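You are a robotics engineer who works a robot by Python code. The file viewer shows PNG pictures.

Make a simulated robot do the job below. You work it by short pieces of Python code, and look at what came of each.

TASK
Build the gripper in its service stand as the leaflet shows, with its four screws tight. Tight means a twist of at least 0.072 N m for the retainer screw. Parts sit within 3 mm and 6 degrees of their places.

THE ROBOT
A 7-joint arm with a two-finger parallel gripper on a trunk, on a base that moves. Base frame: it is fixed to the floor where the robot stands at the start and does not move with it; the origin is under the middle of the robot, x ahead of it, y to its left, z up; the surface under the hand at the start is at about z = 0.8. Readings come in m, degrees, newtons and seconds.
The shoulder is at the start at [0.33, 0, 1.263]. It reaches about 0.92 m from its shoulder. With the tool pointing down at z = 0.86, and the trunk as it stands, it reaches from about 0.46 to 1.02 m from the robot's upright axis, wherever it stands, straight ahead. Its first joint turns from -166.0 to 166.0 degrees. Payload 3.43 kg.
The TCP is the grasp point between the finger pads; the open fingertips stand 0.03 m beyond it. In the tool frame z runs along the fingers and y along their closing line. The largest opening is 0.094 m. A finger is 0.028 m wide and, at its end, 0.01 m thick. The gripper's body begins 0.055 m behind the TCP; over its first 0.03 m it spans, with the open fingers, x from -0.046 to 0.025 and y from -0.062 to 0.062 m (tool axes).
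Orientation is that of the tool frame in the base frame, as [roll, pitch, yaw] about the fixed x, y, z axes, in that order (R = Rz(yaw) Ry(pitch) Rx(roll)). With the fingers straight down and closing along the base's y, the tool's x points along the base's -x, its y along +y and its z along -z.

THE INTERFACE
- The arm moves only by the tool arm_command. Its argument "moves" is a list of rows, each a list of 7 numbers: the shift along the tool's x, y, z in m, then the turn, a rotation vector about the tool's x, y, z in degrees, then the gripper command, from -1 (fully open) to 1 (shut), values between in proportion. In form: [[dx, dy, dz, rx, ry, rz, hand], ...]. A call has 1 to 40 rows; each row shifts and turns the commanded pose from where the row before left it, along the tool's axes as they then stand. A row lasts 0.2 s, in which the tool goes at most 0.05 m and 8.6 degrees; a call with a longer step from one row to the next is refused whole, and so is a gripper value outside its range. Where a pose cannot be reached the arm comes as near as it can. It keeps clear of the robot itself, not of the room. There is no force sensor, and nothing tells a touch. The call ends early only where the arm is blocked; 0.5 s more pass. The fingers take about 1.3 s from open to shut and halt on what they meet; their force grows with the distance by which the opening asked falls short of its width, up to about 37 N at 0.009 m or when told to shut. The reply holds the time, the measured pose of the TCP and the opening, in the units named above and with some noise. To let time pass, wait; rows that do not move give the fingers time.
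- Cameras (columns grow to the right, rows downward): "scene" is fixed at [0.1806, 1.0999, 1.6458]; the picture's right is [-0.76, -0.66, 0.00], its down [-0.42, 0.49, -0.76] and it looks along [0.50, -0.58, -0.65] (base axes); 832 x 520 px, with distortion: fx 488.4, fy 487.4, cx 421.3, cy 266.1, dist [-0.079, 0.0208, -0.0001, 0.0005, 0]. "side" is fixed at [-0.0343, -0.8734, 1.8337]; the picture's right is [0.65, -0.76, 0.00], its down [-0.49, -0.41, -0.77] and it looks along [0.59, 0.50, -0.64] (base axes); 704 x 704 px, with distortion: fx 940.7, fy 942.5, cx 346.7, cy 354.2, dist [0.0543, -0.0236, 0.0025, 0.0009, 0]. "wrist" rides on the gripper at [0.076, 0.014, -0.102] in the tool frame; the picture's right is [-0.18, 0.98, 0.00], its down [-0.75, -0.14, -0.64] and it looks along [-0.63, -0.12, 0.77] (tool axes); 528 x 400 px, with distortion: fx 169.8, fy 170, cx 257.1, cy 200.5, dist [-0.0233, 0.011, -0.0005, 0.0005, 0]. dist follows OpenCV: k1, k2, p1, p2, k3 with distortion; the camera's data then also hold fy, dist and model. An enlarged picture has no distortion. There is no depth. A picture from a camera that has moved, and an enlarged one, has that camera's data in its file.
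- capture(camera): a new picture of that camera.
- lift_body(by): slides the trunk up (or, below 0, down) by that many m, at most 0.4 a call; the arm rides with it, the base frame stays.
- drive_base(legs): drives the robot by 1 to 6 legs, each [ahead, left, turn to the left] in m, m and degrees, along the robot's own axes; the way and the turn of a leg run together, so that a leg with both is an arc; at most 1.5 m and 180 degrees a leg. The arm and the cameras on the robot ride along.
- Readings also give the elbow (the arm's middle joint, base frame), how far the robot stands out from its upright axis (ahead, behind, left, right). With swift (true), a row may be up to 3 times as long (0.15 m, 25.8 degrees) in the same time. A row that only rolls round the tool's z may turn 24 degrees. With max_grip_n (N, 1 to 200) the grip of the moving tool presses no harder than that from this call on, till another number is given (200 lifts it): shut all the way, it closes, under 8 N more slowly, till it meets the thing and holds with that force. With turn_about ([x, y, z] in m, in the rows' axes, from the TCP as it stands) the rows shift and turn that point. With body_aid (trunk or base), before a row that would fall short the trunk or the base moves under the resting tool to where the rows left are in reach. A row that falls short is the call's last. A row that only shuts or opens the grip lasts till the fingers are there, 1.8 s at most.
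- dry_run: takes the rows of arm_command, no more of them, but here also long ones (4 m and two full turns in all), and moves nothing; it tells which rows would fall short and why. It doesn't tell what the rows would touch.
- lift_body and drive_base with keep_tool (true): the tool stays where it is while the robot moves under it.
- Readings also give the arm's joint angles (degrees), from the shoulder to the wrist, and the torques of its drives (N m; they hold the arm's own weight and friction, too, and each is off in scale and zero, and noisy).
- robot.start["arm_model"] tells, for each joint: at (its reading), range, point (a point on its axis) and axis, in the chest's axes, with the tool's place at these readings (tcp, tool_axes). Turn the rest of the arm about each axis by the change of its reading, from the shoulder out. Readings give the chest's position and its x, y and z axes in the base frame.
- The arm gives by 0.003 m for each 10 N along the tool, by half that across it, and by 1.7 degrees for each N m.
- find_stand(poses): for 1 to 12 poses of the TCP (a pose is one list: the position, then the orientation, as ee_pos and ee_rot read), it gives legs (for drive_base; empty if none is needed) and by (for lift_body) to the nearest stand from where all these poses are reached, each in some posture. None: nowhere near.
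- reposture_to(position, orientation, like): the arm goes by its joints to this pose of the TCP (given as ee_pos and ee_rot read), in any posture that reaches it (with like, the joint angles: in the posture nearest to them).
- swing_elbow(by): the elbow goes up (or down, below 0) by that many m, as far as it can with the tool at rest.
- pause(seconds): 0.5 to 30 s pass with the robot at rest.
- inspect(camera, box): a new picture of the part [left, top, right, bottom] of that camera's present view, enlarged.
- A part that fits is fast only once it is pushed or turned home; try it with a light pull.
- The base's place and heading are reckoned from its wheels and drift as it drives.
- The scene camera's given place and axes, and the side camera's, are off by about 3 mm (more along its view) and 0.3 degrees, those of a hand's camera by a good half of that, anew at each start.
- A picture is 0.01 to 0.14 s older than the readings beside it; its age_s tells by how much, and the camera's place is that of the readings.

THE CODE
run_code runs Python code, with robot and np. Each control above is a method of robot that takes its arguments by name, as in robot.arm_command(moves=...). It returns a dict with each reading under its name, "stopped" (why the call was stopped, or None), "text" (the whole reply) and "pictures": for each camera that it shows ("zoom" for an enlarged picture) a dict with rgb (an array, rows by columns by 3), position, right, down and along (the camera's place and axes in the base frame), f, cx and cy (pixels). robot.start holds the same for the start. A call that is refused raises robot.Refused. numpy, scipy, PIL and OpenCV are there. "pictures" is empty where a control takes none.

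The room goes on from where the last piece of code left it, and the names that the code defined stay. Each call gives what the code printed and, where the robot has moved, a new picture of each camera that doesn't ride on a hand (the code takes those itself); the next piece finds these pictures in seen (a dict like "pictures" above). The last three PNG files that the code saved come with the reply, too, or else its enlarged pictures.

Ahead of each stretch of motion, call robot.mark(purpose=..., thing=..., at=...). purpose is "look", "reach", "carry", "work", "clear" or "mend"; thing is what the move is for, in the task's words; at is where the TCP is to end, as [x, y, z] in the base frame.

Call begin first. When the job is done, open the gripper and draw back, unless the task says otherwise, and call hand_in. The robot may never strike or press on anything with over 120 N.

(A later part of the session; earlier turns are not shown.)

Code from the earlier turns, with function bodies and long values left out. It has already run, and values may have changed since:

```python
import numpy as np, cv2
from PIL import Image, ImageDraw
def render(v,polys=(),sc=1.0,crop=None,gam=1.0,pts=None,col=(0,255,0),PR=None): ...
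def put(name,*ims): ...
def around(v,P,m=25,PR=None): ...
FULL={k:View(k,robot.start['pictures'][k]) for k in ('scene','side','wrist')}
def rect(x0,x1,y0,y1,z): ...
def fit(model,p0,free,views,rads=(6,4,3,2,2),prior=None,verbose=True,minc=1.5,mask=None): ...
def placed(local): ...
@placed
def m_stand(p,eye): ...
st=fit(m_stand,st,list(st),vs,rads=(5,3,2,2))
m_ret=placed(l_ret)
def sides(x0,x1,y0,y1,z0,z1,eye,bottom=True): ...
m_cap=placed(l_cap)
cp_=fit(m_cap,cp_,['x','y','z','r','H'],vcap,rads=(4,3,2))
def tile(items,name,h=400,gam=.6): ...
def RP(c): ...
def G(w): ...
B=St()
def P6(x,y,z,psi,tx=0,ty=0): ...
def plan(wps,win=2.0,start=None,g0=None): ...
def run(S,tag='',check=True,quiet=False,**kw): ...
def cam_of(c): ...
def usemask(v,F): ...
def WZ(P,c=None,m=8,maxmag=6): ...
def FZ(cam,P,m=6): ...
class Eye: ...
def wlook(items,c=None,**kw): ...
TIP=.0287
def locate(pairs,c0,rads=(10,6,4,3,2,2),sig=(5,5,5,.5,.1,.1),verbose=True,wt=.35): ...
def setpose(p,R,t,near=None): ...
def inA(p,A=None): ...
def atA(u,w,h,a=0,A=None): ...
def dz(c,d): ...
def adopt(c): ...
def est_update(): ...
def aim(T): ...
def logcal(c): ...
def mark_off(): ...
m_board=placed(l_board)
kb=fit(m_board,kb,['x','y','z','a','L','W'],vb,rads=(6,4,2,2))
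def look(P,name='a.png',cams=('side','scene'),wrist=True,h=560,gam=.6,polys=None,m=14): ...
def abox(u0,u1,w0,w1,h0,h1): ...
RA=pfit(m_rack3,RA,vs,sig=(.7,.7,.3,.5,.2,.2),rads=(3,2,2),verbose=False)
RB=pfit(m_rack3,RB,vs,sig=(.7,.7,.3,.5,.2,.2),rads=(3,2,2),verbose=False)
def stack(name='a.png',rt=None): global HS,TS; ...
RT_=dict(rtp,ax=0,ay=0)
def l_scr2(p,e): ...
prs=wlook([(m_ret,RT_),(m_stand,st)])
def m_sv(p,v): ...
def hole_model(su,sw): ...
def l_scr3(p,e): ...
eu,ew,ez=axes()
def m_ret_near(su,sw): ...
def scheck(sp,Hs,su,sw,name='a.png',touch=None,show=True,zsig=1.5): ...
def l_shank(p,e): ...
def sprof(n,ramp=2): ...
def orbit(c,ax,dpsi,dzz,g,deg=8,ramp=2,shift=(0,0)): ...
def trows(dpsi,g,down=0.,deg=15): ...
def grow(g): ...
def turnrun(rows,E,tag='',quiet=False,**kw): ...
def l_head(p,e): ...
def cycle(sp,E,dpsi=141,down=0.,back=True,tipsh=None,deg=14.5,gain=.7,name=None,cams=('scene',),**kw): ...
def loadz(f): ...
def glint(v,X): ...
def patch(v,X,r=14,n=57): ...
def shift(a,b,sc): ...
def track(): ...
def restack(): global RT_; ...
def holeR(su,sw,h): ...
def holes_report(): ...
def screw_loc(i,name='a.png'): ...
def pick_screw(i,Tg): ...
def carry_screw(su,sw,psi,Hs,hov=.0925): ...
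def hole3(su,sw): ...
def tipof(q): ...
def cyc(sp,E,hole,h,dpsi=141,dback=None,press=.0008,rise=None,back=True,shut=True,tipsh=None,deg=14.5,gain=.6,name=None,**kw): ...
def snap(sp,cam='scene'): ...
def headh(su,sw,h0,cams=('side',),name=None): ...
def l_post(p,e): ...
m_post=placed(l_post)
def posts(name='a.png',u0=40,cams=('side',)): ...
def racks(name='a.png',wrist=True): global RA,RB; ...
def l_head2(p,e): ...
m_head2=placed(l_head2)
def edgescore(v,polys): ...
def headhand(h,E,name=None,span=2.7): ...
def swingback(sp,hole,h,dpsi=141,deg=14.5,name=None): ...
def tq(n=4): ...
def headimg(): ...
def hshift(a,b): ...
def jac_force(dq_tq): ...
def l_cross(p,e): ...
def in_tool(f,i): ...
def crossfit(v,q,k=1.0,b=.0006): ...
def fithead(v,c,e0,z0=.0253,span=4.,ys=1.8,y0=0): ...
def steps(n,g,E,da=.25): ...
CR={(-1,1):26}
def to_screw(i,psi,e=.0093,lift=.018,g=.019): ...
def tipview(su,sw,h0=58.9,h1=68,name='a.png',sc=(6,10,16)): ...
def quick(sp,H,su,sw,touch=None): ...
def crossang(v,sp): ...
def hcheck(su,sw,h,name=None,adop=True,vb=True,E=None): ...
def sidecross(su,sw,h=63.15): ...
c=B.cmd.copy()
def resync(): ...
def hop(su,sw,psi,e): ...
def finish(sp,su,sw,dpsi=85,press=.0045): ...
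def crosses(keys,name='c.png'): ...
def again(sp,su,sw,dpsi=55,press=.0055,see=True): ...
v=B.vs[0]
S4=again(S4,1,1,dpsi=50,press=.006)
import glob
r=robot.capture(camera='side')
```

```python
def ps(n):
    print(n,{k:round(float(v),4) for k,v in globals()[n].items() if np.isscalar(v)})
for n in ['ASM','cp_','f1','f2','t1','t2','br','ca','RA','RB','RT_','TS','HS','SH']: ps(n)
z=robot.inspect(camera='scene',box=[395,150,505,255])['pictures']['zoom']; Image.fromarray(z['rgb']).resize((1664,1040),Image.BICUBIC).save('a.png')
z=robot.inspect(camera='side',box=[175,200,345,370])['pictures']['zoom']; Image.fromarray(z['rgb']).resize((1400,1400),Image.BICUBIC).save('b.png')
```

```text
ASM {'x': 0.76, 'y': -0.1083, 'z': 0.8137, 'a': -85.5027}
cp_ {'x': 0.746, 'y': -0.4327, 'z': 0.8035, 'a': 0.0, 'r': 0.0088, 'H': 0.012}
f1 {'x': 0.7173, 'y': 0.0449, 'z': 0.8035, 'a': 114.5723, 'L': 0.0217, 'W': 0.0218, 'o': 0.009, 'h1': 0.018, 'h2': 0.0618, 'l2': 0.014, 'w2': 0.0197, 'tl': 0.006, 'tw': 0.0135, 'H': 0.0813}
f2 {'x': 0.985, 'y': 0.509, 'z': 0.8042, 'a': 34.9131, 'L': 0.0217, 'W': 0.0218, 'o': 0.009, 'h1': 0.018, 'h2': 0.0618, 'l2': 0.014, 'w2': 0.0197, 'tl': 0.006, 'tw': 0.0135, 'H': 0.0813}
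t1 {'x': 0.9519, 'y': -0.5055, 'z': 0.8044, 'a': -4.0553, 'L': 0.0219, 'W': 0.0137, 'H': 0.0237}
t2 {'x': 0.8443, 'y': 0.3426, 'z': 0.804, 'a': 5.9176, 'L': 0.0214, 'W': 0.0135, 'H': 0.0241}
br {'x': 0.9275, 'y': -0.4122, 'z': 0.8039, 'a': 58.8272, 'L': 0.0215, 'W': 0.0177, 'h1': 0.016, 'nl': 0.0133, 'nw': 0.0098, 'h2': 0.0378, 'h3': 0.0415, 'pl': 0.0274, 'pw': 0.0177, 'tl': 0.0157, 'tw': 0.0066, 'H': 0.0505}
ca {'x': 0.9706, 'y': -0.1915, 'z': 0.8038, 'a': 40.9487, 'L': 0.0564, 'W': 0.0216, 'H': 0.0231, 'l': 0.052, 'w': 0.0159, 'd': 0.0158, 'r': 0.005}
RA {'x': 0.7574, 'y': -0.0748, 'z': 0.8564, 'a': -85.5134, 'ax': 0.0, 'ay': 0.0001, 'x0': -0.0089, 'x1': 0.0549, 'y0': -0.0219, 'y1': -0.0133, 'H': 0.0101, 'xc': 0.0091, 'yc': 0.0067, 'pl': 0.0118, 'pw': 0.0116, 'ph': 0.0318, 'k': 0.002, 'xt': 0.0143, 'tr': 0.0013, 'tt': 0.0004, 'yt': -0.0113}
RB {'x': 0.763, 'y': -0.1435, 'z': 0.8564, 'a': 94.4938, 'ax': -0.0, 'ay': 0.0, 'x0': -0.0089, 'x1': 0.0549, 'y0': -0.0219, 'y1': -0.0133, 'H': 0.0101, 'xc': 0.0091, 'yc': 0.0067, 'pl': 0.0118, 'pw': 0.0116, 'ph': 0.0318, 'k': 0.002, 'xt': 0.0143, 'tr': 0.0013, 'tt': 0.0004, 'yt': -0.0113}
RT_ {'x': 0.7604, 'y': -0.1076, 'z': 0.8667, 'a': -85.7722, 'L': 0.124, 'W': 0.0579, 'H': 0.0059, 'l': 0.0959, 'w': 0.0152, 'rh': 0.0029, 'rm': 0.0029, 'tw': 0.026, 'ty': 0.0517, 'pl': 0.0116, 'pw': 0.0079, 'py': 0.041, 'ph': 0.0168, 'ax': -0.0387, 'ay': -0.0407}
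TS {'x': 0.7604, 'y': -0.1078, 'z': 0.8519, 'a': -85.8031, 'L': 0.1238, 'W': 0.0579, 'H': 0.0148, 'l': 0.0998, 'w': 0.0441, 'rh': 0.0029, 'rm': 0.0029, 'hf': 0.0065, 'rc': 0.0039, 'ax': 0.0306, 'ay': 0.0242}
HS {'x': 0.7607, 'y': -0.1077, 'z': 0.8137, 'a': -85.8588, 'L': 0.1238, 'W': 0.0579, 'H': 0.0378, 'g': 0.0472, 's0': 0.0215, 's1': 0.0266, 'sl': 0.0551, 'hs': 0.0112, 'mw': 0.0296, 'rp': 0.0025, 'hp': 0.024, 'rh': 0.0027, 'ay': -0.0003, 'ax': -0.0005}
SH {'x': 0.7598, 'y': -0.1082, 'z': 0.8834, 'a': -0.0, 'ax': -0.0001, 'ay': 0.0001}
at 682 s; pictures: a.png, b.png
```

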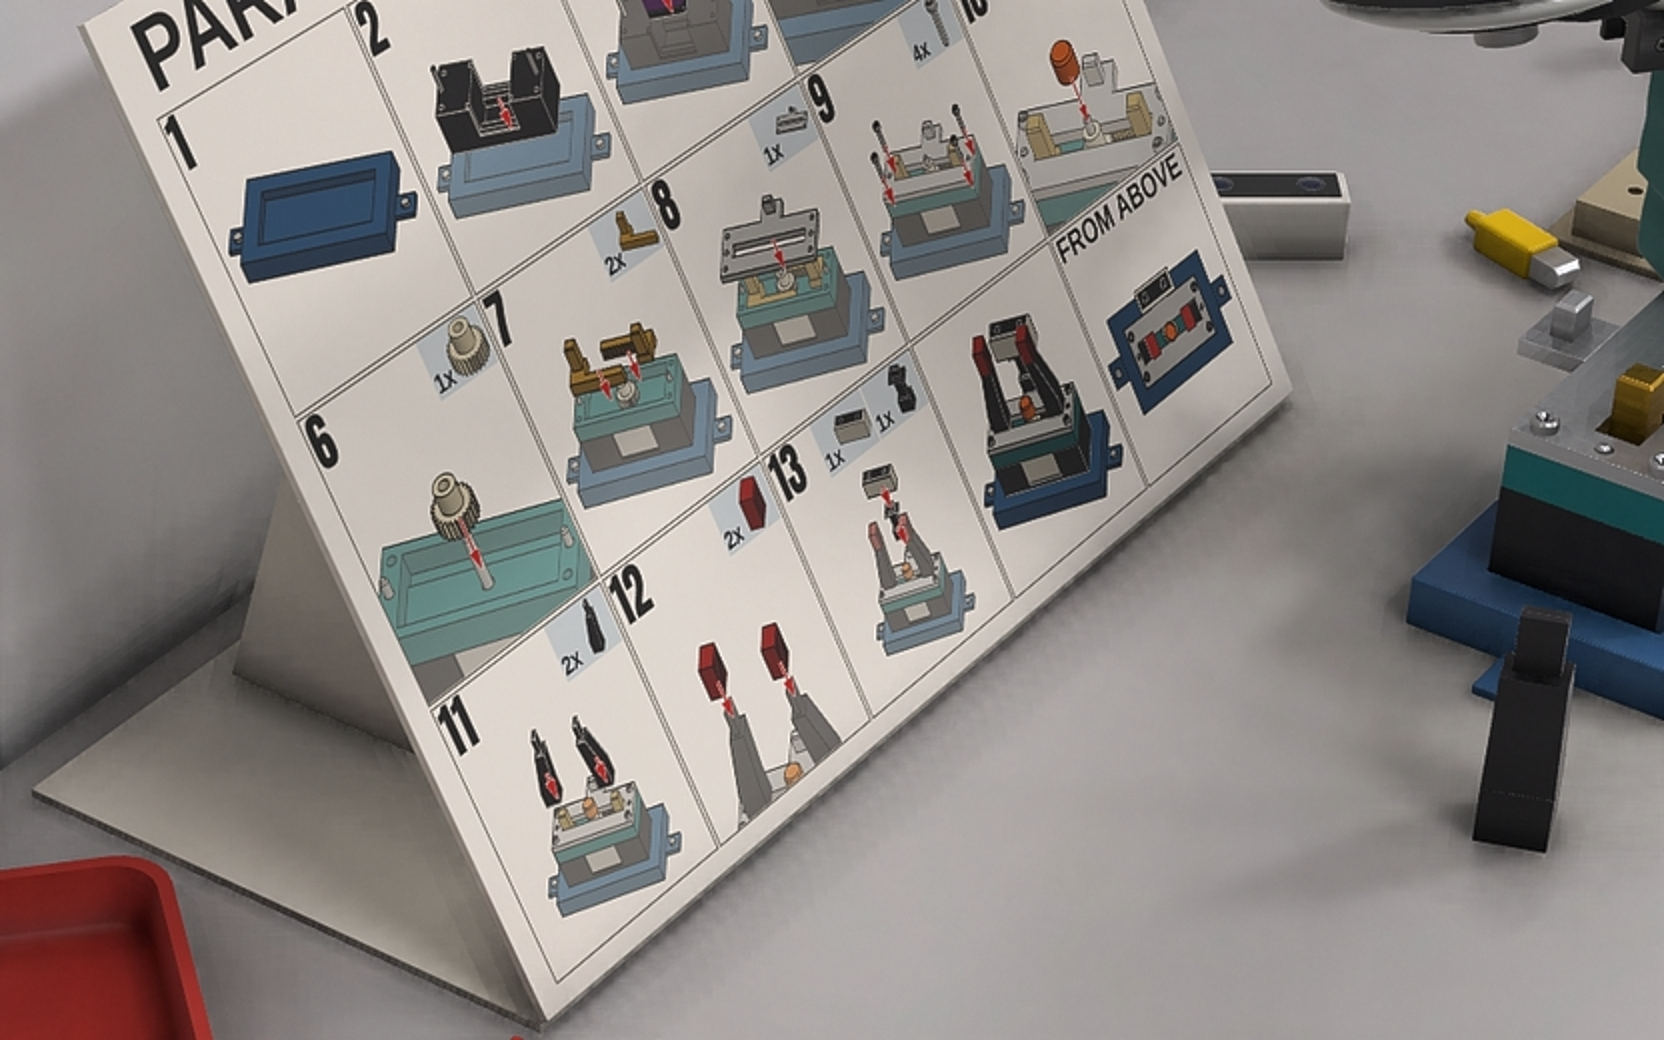

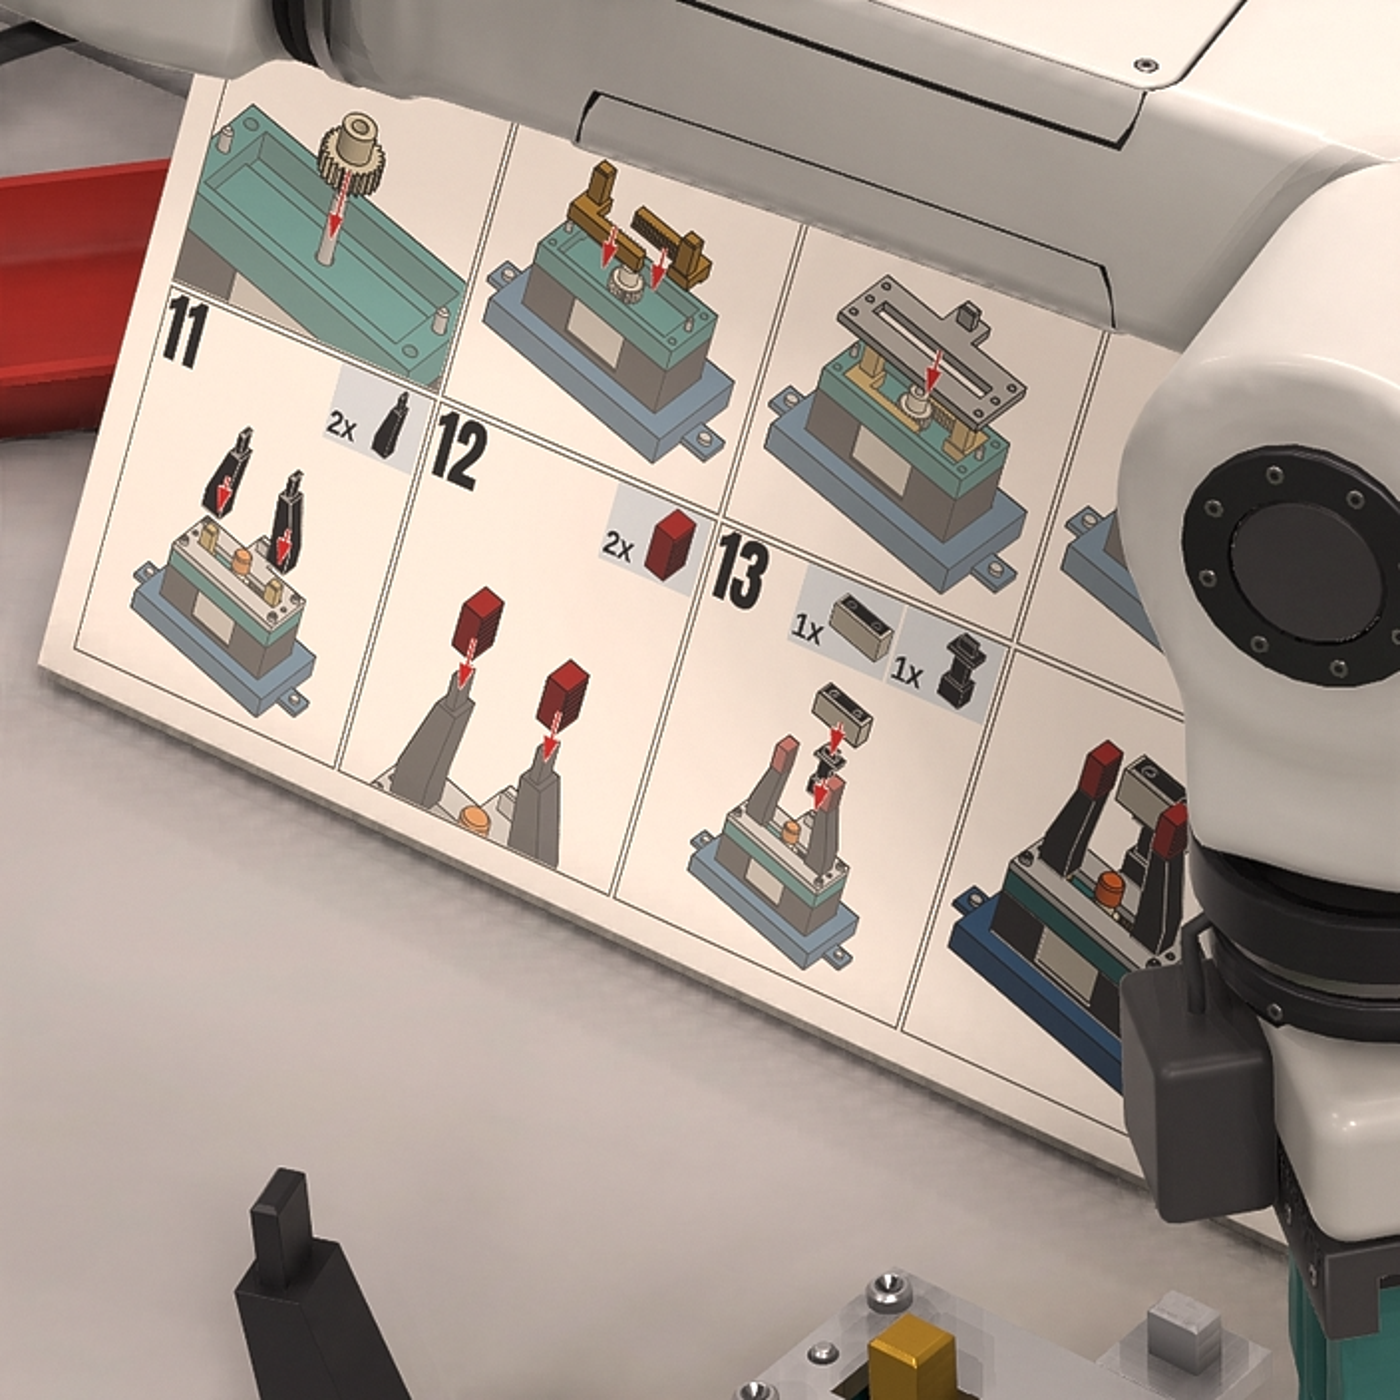

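```python
def TA(u,w,htip,psi,tx=0,ty=0):
    t=atA(u,w,htip)[1]; return P6(t[0],t[1],t[2]+TIP,psi,tx,ty)
Tp=TA(40.0,0.4,68,-175.8)
robot.mark(purpose='mend',thing='rack (slide back to its place)',at=[float(x) for x in Tp[:3]])
up=dz(B.est,0.024)
S=plan([(aim(up),0.012),(aim(dz(Tp,0.015)),0.012,None,10),(aim(Tp),0.006)],1.5)
S[3:,6]=G(0.029)
print(len(S)); 
for s in S: print(inA(dict(x=s[0],y=s[1],z=s[2]-TIP,a=s[3]))[:3],s[3].round(1),s[6].round(2))
```

```text
10
[59.91 25.38 63.86] -215.4 0.73
[59.91 25.38 74.73] -215.4 0.73
[58.27 23.32 82.67] -212.2 0.73
[53.71 17.6  83.58] -203.1 0.38
[48.69 11.31 83.37] -193.2 0.38
[43.67  5.01 83.15] -183.3 0.38
[40.41  0.91 80.93] -176.8 0.38
[40.    0.4  75.44] -176.0 0.38
[40.    0.4  70.01] -176.0 0.38
[40.   0.4 68. ] -176.0 0.38
at 682 s; pictures: none, as the robot has not moved
```

```python
run(S,'to post'); est_update()
prs=wlook([(m_ret,RT_),(m_stand,st)])
c=locate(prs,B.est,rads=(15,8,4,3,2),sig=(3,3,2,.5,.2,.2)); logcal(c); adopt(c); mark_off()
print('tip in A',inA(dict(x=c[0],y=c[1],z=c[2]-TIP,a=c[3])))
stack(None); restack(); racks('a.png')
look(abox(-60,70,-30,30,55,90),'b.png')
```

```text
Traceback (most recent call last):
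  File "code186", line 1, in <module>
    run(S,'to post'); est_update()
    ~~~^^^^^^^^^^^^^
Refused: row 4 steps farther than a row can; nothing moved
at 682 s; pictures: scene, side
```

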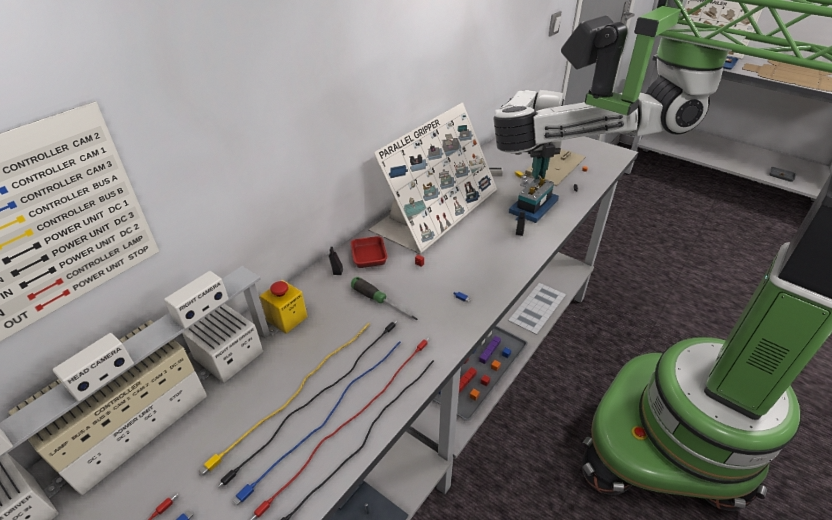

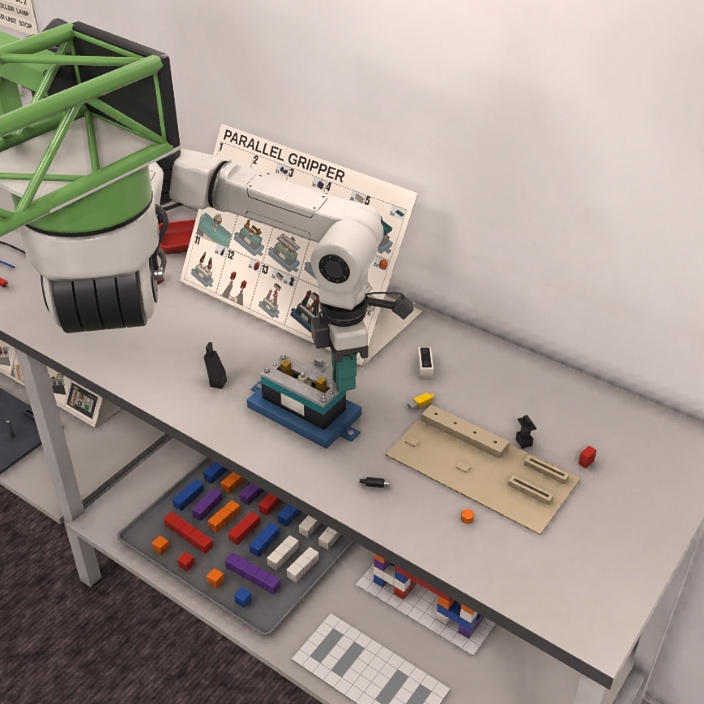

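```python
S=plan([(aim(up),0.012),(aim(dz(Tp,0.015)),0.012,None,8),(aim(Tp),0.006)],1.5)
S[3:,6]=G(0.029)
run(S,'to post'); est_update()
prs=wlook([(m_ret,RT_),(m_stand,st)])
c=locate(prs,B.est,rads=(15,8,4,3,2),sig=(3,3,2,.5,.2,.2)); logcal(c); adopt(c); mark_off()
def tipA(c=None):
    c=B.est if c is None else c; p=c[:3]+RP(c)[:,2]*TIP
    return inA(dict(x=p[0],y=p[1],z=p[2],a=c[3]))[:4]
print('tip in A',tipA())
stack(None); restack(); racks('a.png')
look(abox(-60,70,-30,30,55,90),'b.png')
```

```text
t=684.4 stop=None cmd=[   0.7635   -0.1481    0.9104 -176.0396   -0.1019    0.04  ] read-cmd=[ 2.4 -5.4 -1.9]mm [-0.06  0.   -0.05]deg w=29.3
   q=[-53.4, 79.1, 102.4, 124.3, -74.0, -86.0, 104.4] tq=[-0.27, 19.73, -6.12, 3.53, -1.22, 0.39, 0.09] elbow=[0.6907, 0.1662, 1.1465] chest=[0.4481, -0.1059, 1.2247]
tool [   0.7631   -0.1473    0.9099 -175.8132   -0.0431    0.0251] minus start [-0.44  0.85 -0.47 -0.01 -0.04  0.03] sd [0.16 0.15 0.29 0.11 0.14 0.12] n [239, 79] med 0.38
tip in A [ 39.14   0.01  67.53 -90.31]
housing [-0.62  0.79 -0.   -0.43 -0.   -0.  ] tray [-0.42  0.51 38.22 -0.33  0.03  0.02]
racks [-35.55   0.15  42.69  -0.01] [ 35.28   0.24  42.69 180.  ] tray [-0.42  0.51 -0.33]
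at 684 s; pictures: scene, side, a.png, b.png
```

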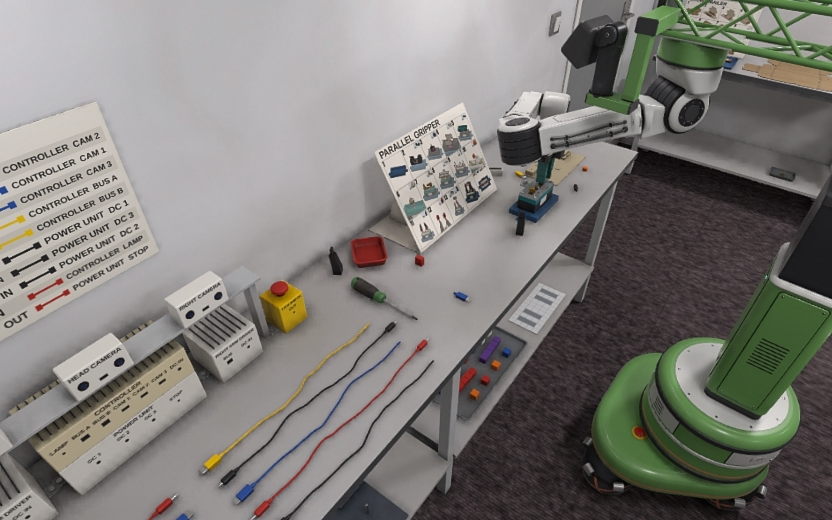

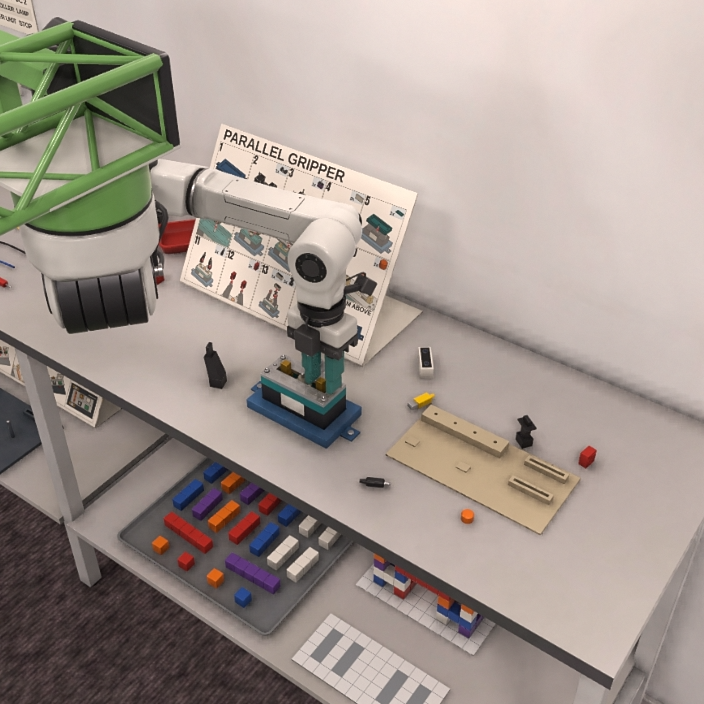

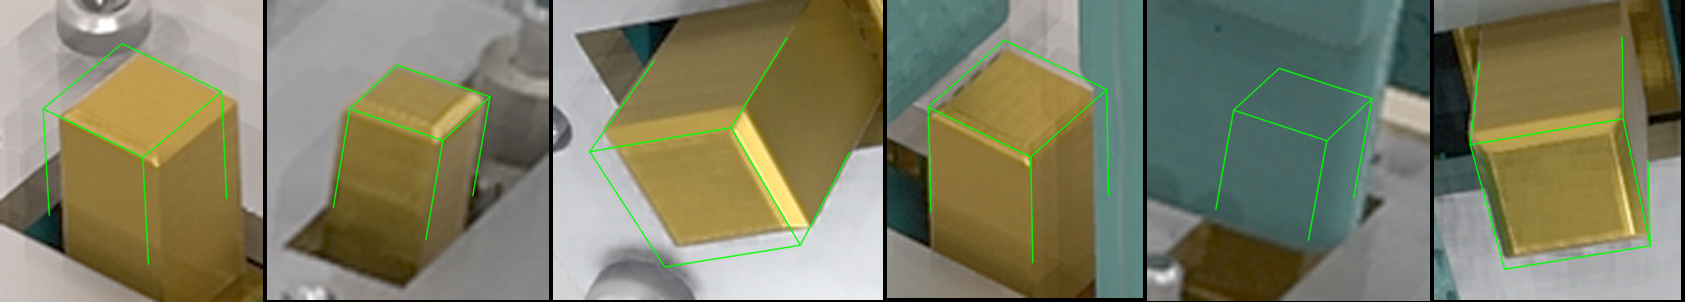

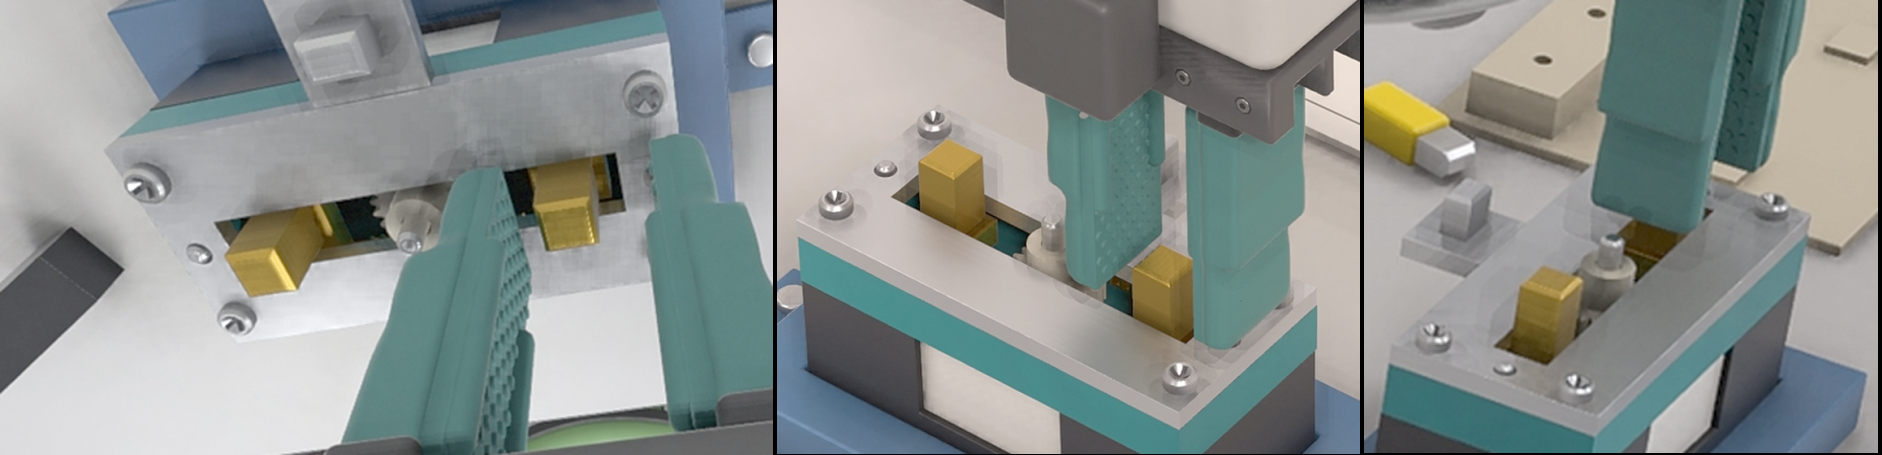

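```python
T=B.est+1.5*eu
S=plan([(aim(T),0.0005)],1); S=np.vstack([S,S[-1:],S[-1:]]); S[:,6]=G(0.0128)
run(S,'slide rack'); est_update()
prs=wlook([(m_ret,RT_),(m_stand,st)])
c=locate(prs,B.est,rads=(15,8,4,3,2),sig=(3,3,2,.5,.2,.2)); logcal(c); adopt(c); mark_off()
print('tip in A',tipA())
def l_post2(p,e):
    a,b,H,ch=p['pl']/2,p['pw']/2,p['ph'],p.get('ch',.001)
    return sides(-a,a,-b,b,H-.013,H-ch,e,bottom=False)+rect(-a+ch,a-ch,-b+ch,b-ch,H)
m_post2=placed(l_post2)
def postfit(p,cams=('side','scene'),wrist=True,free=('x','y'),rads=(22,12,6,4,3,2)):
    vs=[FZ(k,m_post(p,FULL[k])) for k in cams]
    if wrist: vs.append(WZ(m_post(p,Eye(cam_of(B.est)[0]))))
    q=fit(m_post2,p,list(free),vs,rads=rads,mask=usemask); q.pop('_pts'); return q,vs
def putA(p,u,w,h,a=0):
    R,t=atA(u,w,h,a); return setpose(p,R,t)
qa,va=postfit(putA(RA,-38.6,.5,42.7,-.3)); qb,vb=postfit(putA(RB,40,.2,42.7,179.7),cams=('side',))
print(inA(qa),inA(qb))
tile([(m_post2,qa,v) for v in va]+[(m_post2,qb,v) for v in vb],'a.png',330)
look(abox(-60,70,-30,30,55,90),'b.png')
```

```text
t=686.4 stop=None cmd=[   0.7632   -0.1488    0.9099 -176.0396   -0.1019    0.04  ] read-cmd=[ 1.  -5.2 -1.1]mm [-0.06  0.1  -0.04]deg w=12.9
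   q=[-53.1, 79.0, 102.4, 124.3, -74.0, -86.2, 104.1] tq=[0.06, 19.33, -6.2, 3.94, -1.4, 0.64, 0.07] elbow=[0.6896, 0.1638, 1.1471] chest=[0.448, -0.1058, 1.2247]
tool [   0.7628   -0.1487    0.91   -175.7671   -0.0512    0.0364] minus start [-0.34  0.06  0.09  0.05 -0.01  0.01] sd [0.17 0.17 0.3  0.11 0.14 0.13] n [230, 83] med 0.42
tip in A [ 40.55  -0.32  67.62 -90.26]
x=758.31(0.03) y=-73.72(0.03) | n [66, 70, 70] med 0.31
x=763.51(0.04) y=-148.46(0.23) | n [1, 12] med 0.07
[-34.58   1.05  42.7   -0.3    0.     0.  ] [ 40.34   0.38  42.7  179.7    0.     0.  ]
at 686 s; pictures: scene, side, a.png, b.png
```

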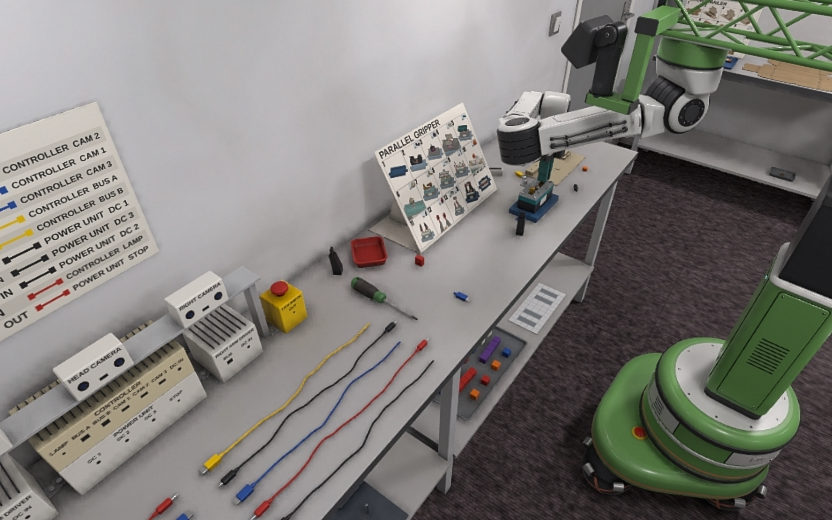

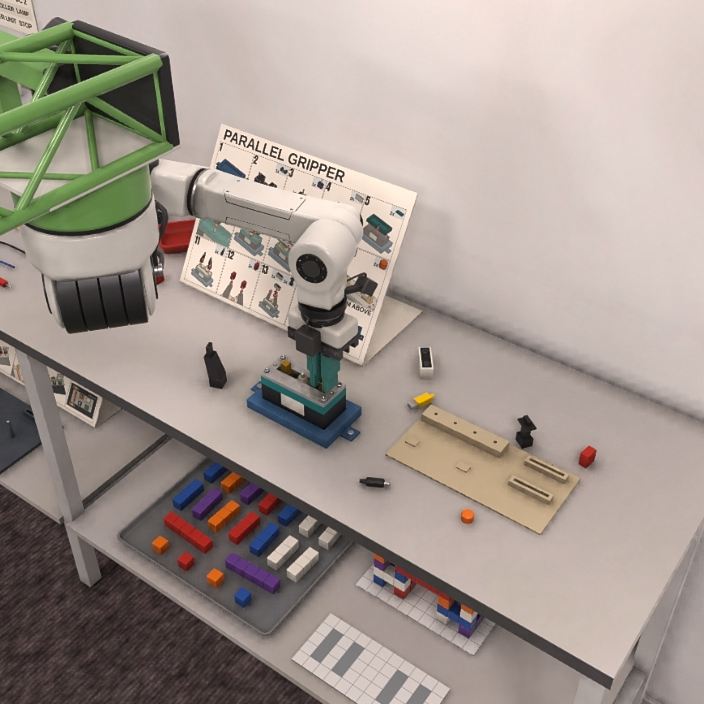

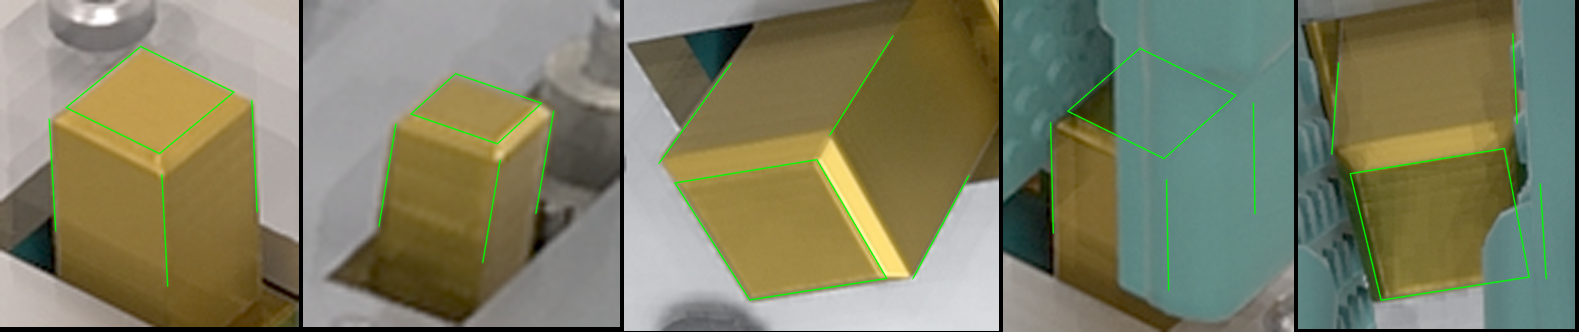

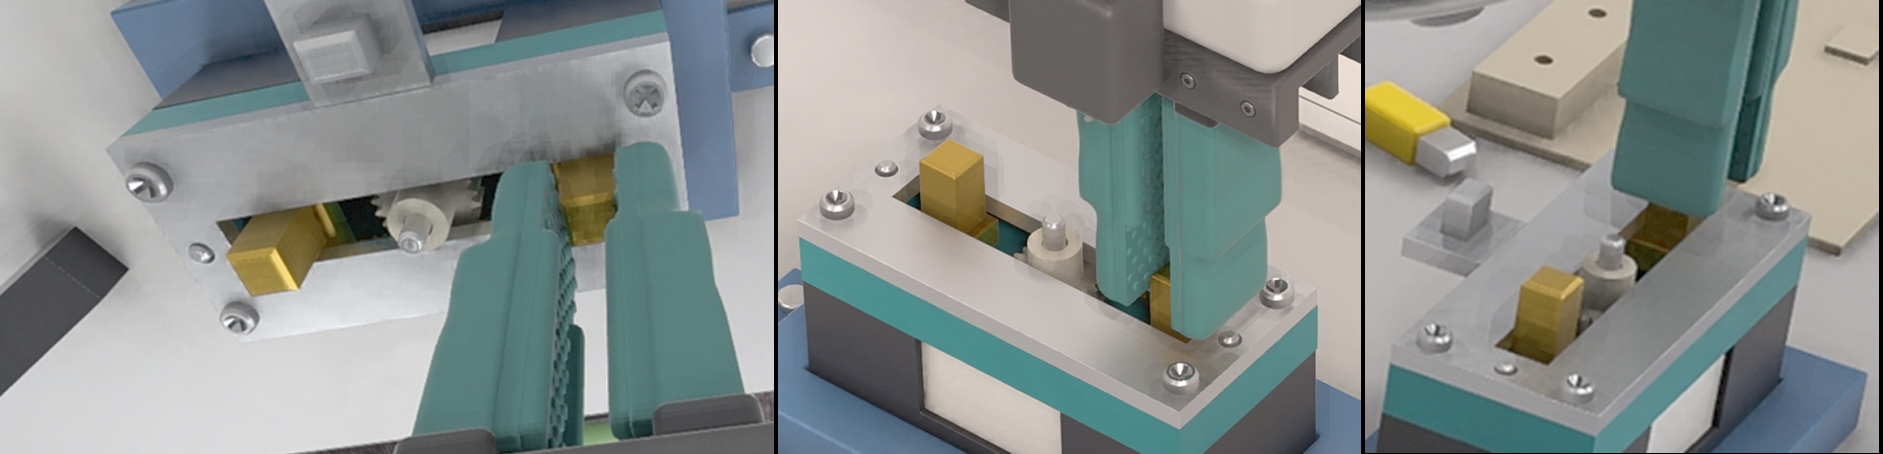

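```python
RB=qb; RA=qa
Tp=TA(-39.8,0.9,68,-175.8)
robot.mark(purpose='mend',thing='left rack (slide back to its place)',at=[float(x) for x in Tp[:3]])
S=plan([(aim(dz(B.est,0.016)),0.008),(aim(dz(Tp,0.016)),0.022),(aim(Tp),0.006)],1.5)
S[:,6]=G(0.032)
run(S,'to left post'); est_update()
def reloc(items=None,rads=(15,8,4,3,2),sig=(3,3,2,.5,.2,.2)):
    prs=wlook(items or [(m_ret,RT_),(m_stand,st)])
    c=locate(prs,B.est,rads=rads,sig=sig); logcal(c); adopt(c); mark_off(); B.prs=prs; print('tip in A',tipA()); return c
restack(); reloc(); print(inA(RT_))
qa,va=postfit(RA); qb,vb=postfit(RB)
print(inA(qa),inA(qb))
tile([(m_post2,qa,v) for v in va]+[(m_post2,qb,v) for v in vb],'a.png',300)
look(abox(-70,60,-30,30,55,90),'b.png')
```

```text
t=688.8 stop=None cmd=[   0.7577   -0.0685    0.9104 -176.0725   -0.0506    0.0036] read-cmd=[ 1.7 -6.6 -1.2]mm [-0.03  0.05 -0.  ]deg w=32.3
   q=[-67.3, 81.3, 104.2, 125.6, -74.7, -83.7, 116.8] tq=[-0.29, 19.34, -6.24, 3.45, -1.19, 0.36, 0.01] elbow=[0.6173, 0.219, 1.1576] chest=[0.448, -0.1059, 1.2247]
tool [   0.7569   -0.0697    0.9103 -175.9502    0.017     0.0892] minus start [-0.89 -1.15 -0.08 -0.15  0.02  0.09] sd [0.14 0.14 0.3  0.09 0.14 0.12] n [251, 80] med 0.40
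tip in A [-38.74  -0.12  67.92 -90.45]
[-0.6   0.44 53.04 -0.32 -0.04 -0.04]
x=758.15(0.04) y=-73.86(0.03) | n [20, 0, 69] med 0.39
x=762.90(0.03) y=-149.01(0.05) | n [70, 31, 70] med 0.68
[-34.45   0.88  42.7   -0.3    0.     0.  ] [ 40.84  -0.27  42.7  179.7    0.     0.  ]
at 689 s; pictures: scene, side, a.png, b.png
```

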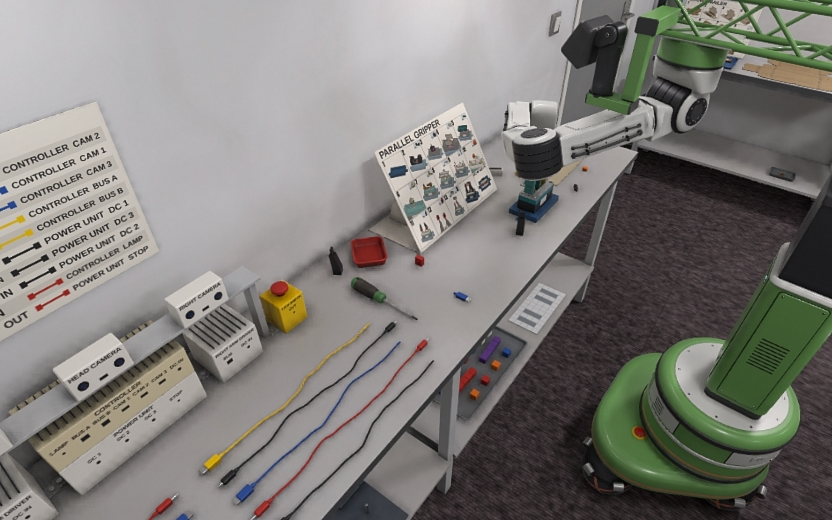

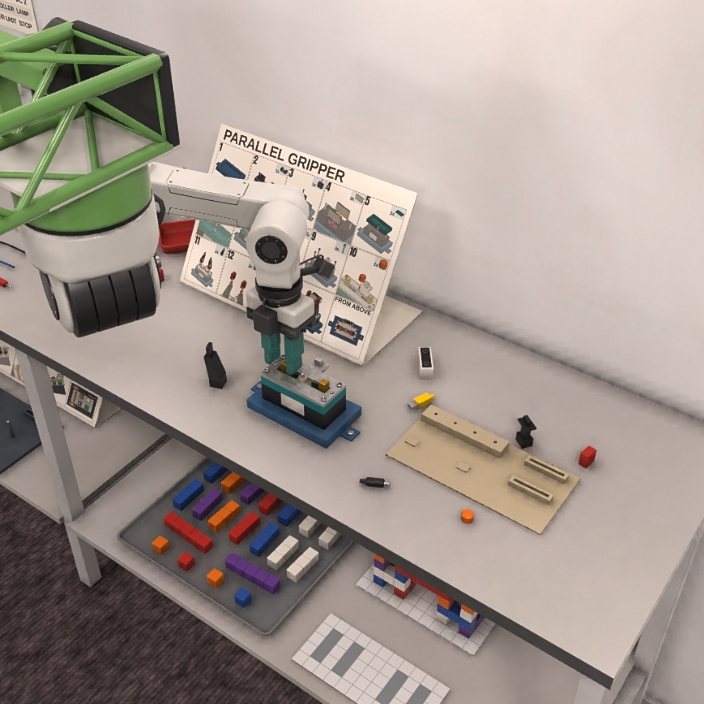

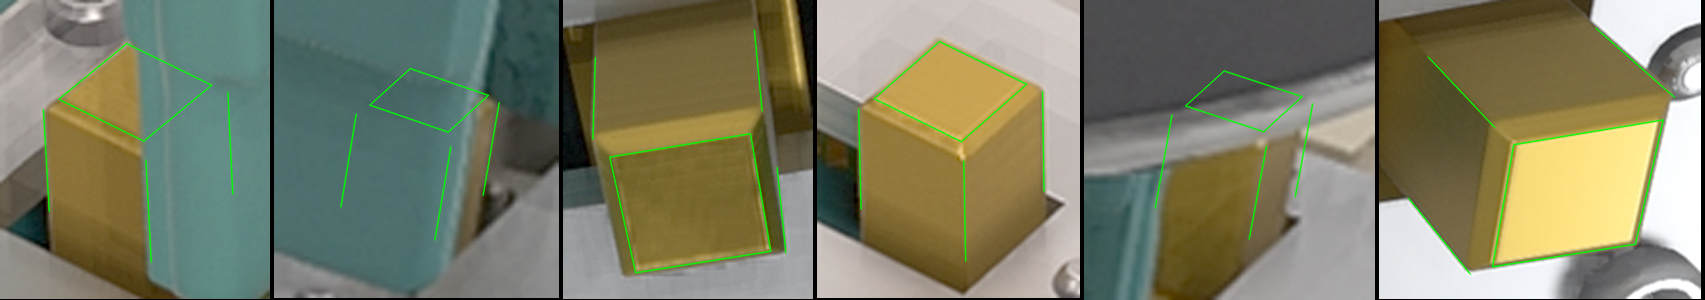

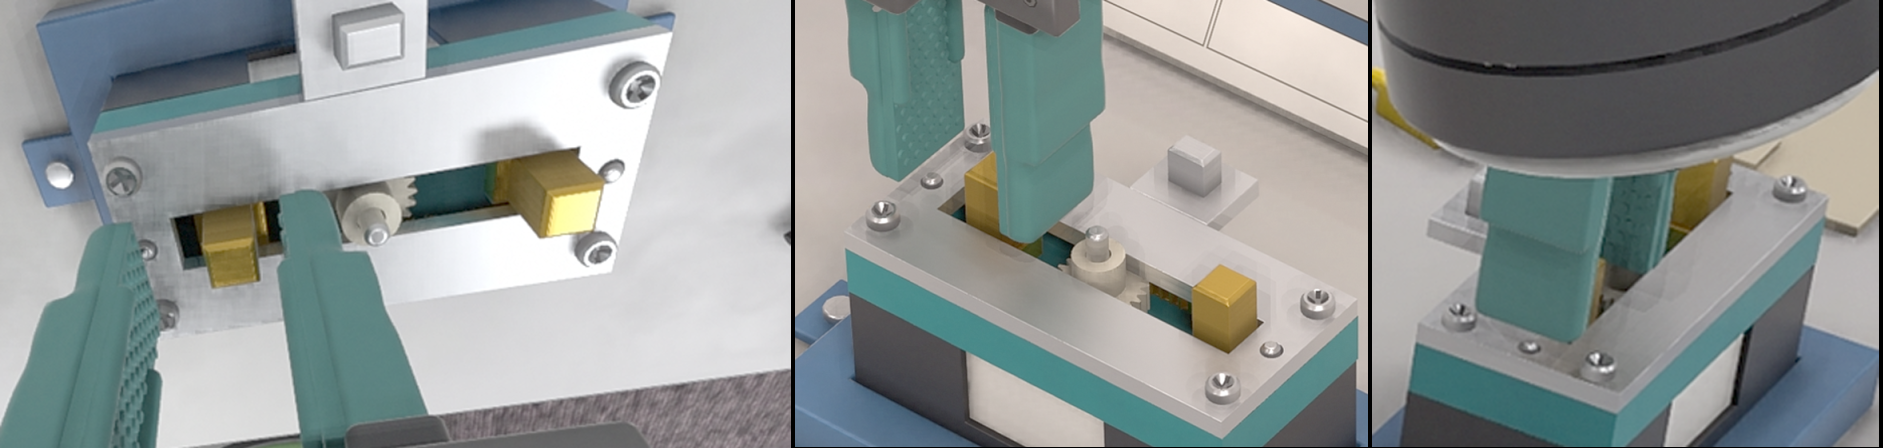

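```python
RB=qb
T=B.est-1.4*eu
S=plan([(aim(T),0.0005)],1); S=np.vstack([S,S[-1:],S[-1:]]); S[:,6]=G(0.0128)
run(S,'slide rack'); est_update()
stack(None); restack(); reloc(); print(inA(RT_))
qa,va=postfit(putA(RA,-40,.8,42.7,-.3),cams=('side',)); qb,vb=postfit(RB,cams=('side',))
print(inA(qa),inA(qb))
tile([(m_post2,qa,v) for v in va]+[(m_post2,qb,v) for v in vb],'a.png',300)
look(abox(-70,60,-30,30,55,90),'b.png')
```

```text
t=690.8 stop=None cmd=[   0.7567   -0.0683    0.9103 -176.0725   -0.0506    0.0036] read-cmd=[ 2.8 -6.6 -2.9]mm [-0.03 -0.05 -0.01]deg w=12.5
   q=[-67.4, 81.3, 104.2, 125.6, -74.7, -83.7, 116.9] tq=[-0.22, 19.63, -6.09, 3.13, -1.2, 0.24, 0.04] elbow=[0.6157, 0.2201, 1.1599] chest=[0.448, -0.1059, 1.2247]
housing [-0.64  0.78 -0.   -0.46 -0.   -0.  ] tray [-0.41  0.51 38.22 -0.33  0.03  0.02]
tool [   0.7567   -0.0689    0.9102 -175.9633    0.0191    0.1217] minus start [-0.06 -0.64 -0.12 -0.01  0.    0.03] sd [0.15 0.15 0.33 0.1  0.14 0.12] n [237, 81] med 0.40
tip in A [-39.51  -0.24  67.81 -90.46]
[-0.61  0.44 53.04 -0.33 -0.04 -0.04]
x=757.57(0.04) y=-69.17(0.19) | n [2, 12] med 0.05
x=762.95(0.04) y=-149.13(0.04) | n [70, 67] med 0.68
[-39.17   0.68  42.7   -0.3    0.     0.  ] [ 40.96  -0.23  42.7  179.7    0.     0.  ]
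at 691 s; pictures: scene, side, a.png, b.png
```

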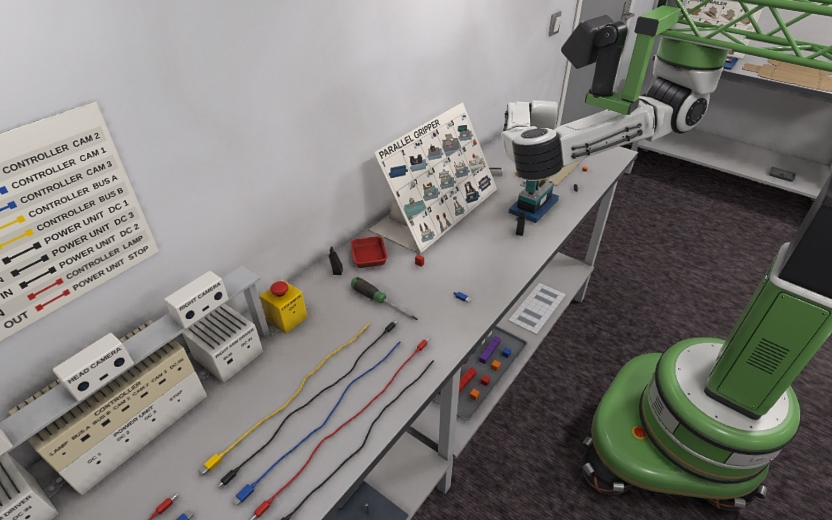

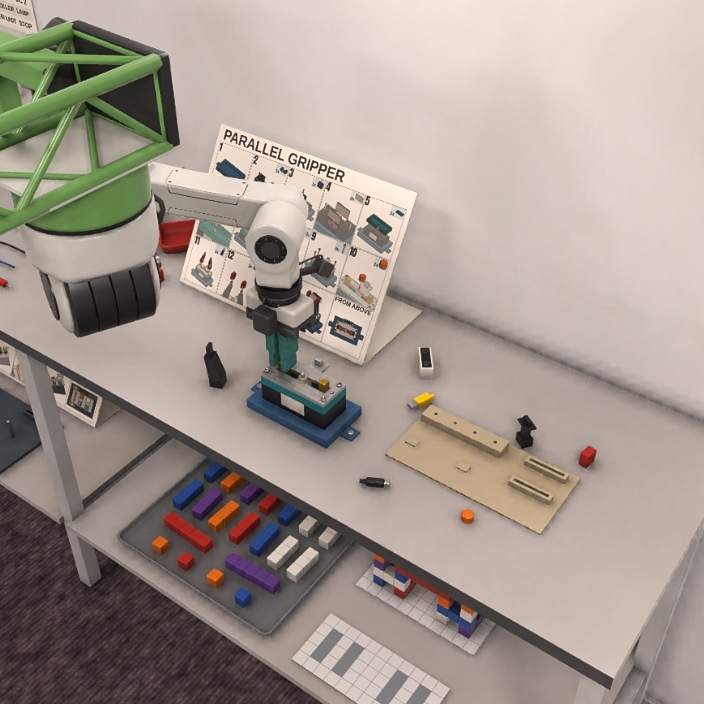

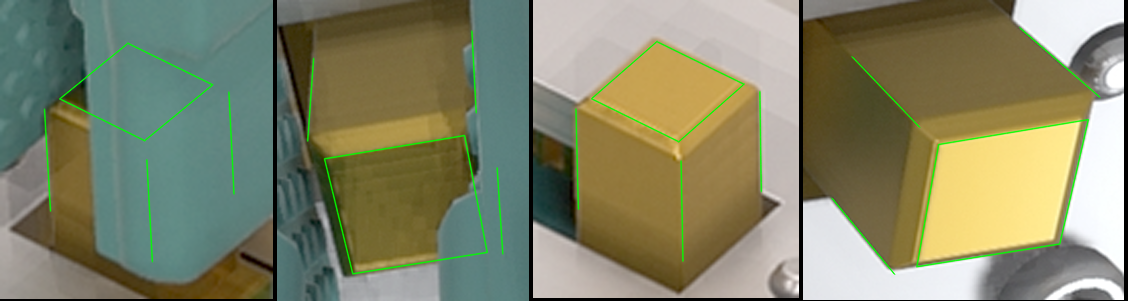

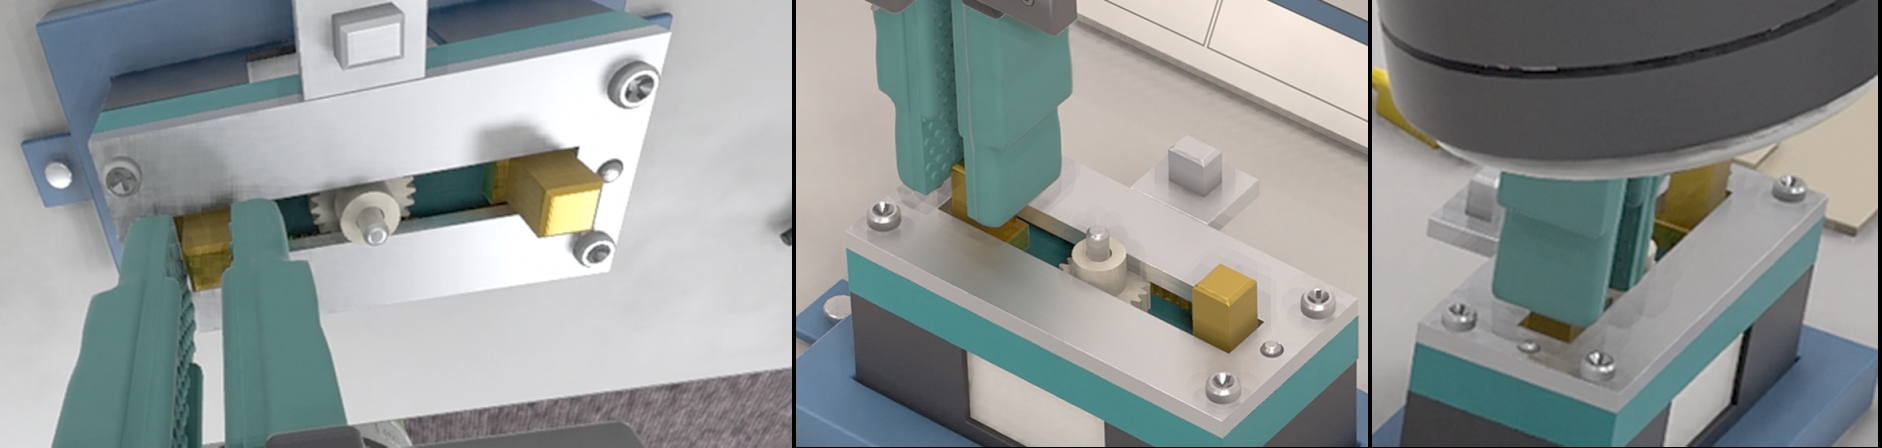

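```python
RA,RB=qa,qb
Tg=P6(cp_['x'],cp_['y'],0.8037+0.003+TIP,-140)
robot.mark(purpose='reach',thing='orange cap',at=[float(x) for x in Tg[:3]])
w1=dz(B.est,0.022); w2=P6(0.757,-0.22,0.94,-160); w3=dz(Tg,0.045); w3[1]+=0.01
S=plan([(aim(w1),0.011),(aim(w2),0.045),(aim(w3),0.045),(aim(dz(Tg,0.017)),0.015)],2)
S=np.vstack([np.r_[B.cmd,0][None],S]); S[:,6]=G(0.031)
run(S,'to cap'); est_update()
prs=wlook([(m_cap,cp_),(m_board,kb)],m=14)
c=locate(prs,B.est,rads=(25,15,8,4,3,2),sig=(3,3,2,.5,.2,.2)); logcal(c); adopt(c); mark_off()
vs=[FZ(k,m_cap(cp_,FULL[k])) for k in ('side','scene')]
tile([(m_cap,cp_,prs[0][0]),(m_board,kb,prs[1][0])]+[(m_cap,cp_,v) for v in vs],'a.png',420)
print((Tg-B.est).round(4))
```

```text
t=695.1 stop=None cmd=[   0.746    -0.4327    0.8524 -140.1092   -0.0697   -0.1182] read-cmd=[ 5.  -3.7 -1.3]mm [ 0.21 -0.02 -0.09]deg w=31.3
   q=[-5.0, 66.6, 93.4, 96.8, -66.1, -89.6, 48.2] tq=[-0.01, 23.25, -7.92, 5.11, -1.4, 0.25, 0.08] elbow=[0.787, -0.1094, 1.0738] chest=[0.448, -0.1054, 1.224]
tool [   0.7499   -0.4311    0.8515 -140.0332   -0.0088   -0.0355] minus start [ 3.88  1.59 -0.94 -0.03 -0.01 -0.04] sd [0.53 0.34 1.04 0.39 0.2  0.2 ] n [39, 20] med 0.49
[-0.0039 -0.0016 -0.0161  0.0332  0.0088  0.0355]
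at 695 s; pictures: scene, side, a.png
```

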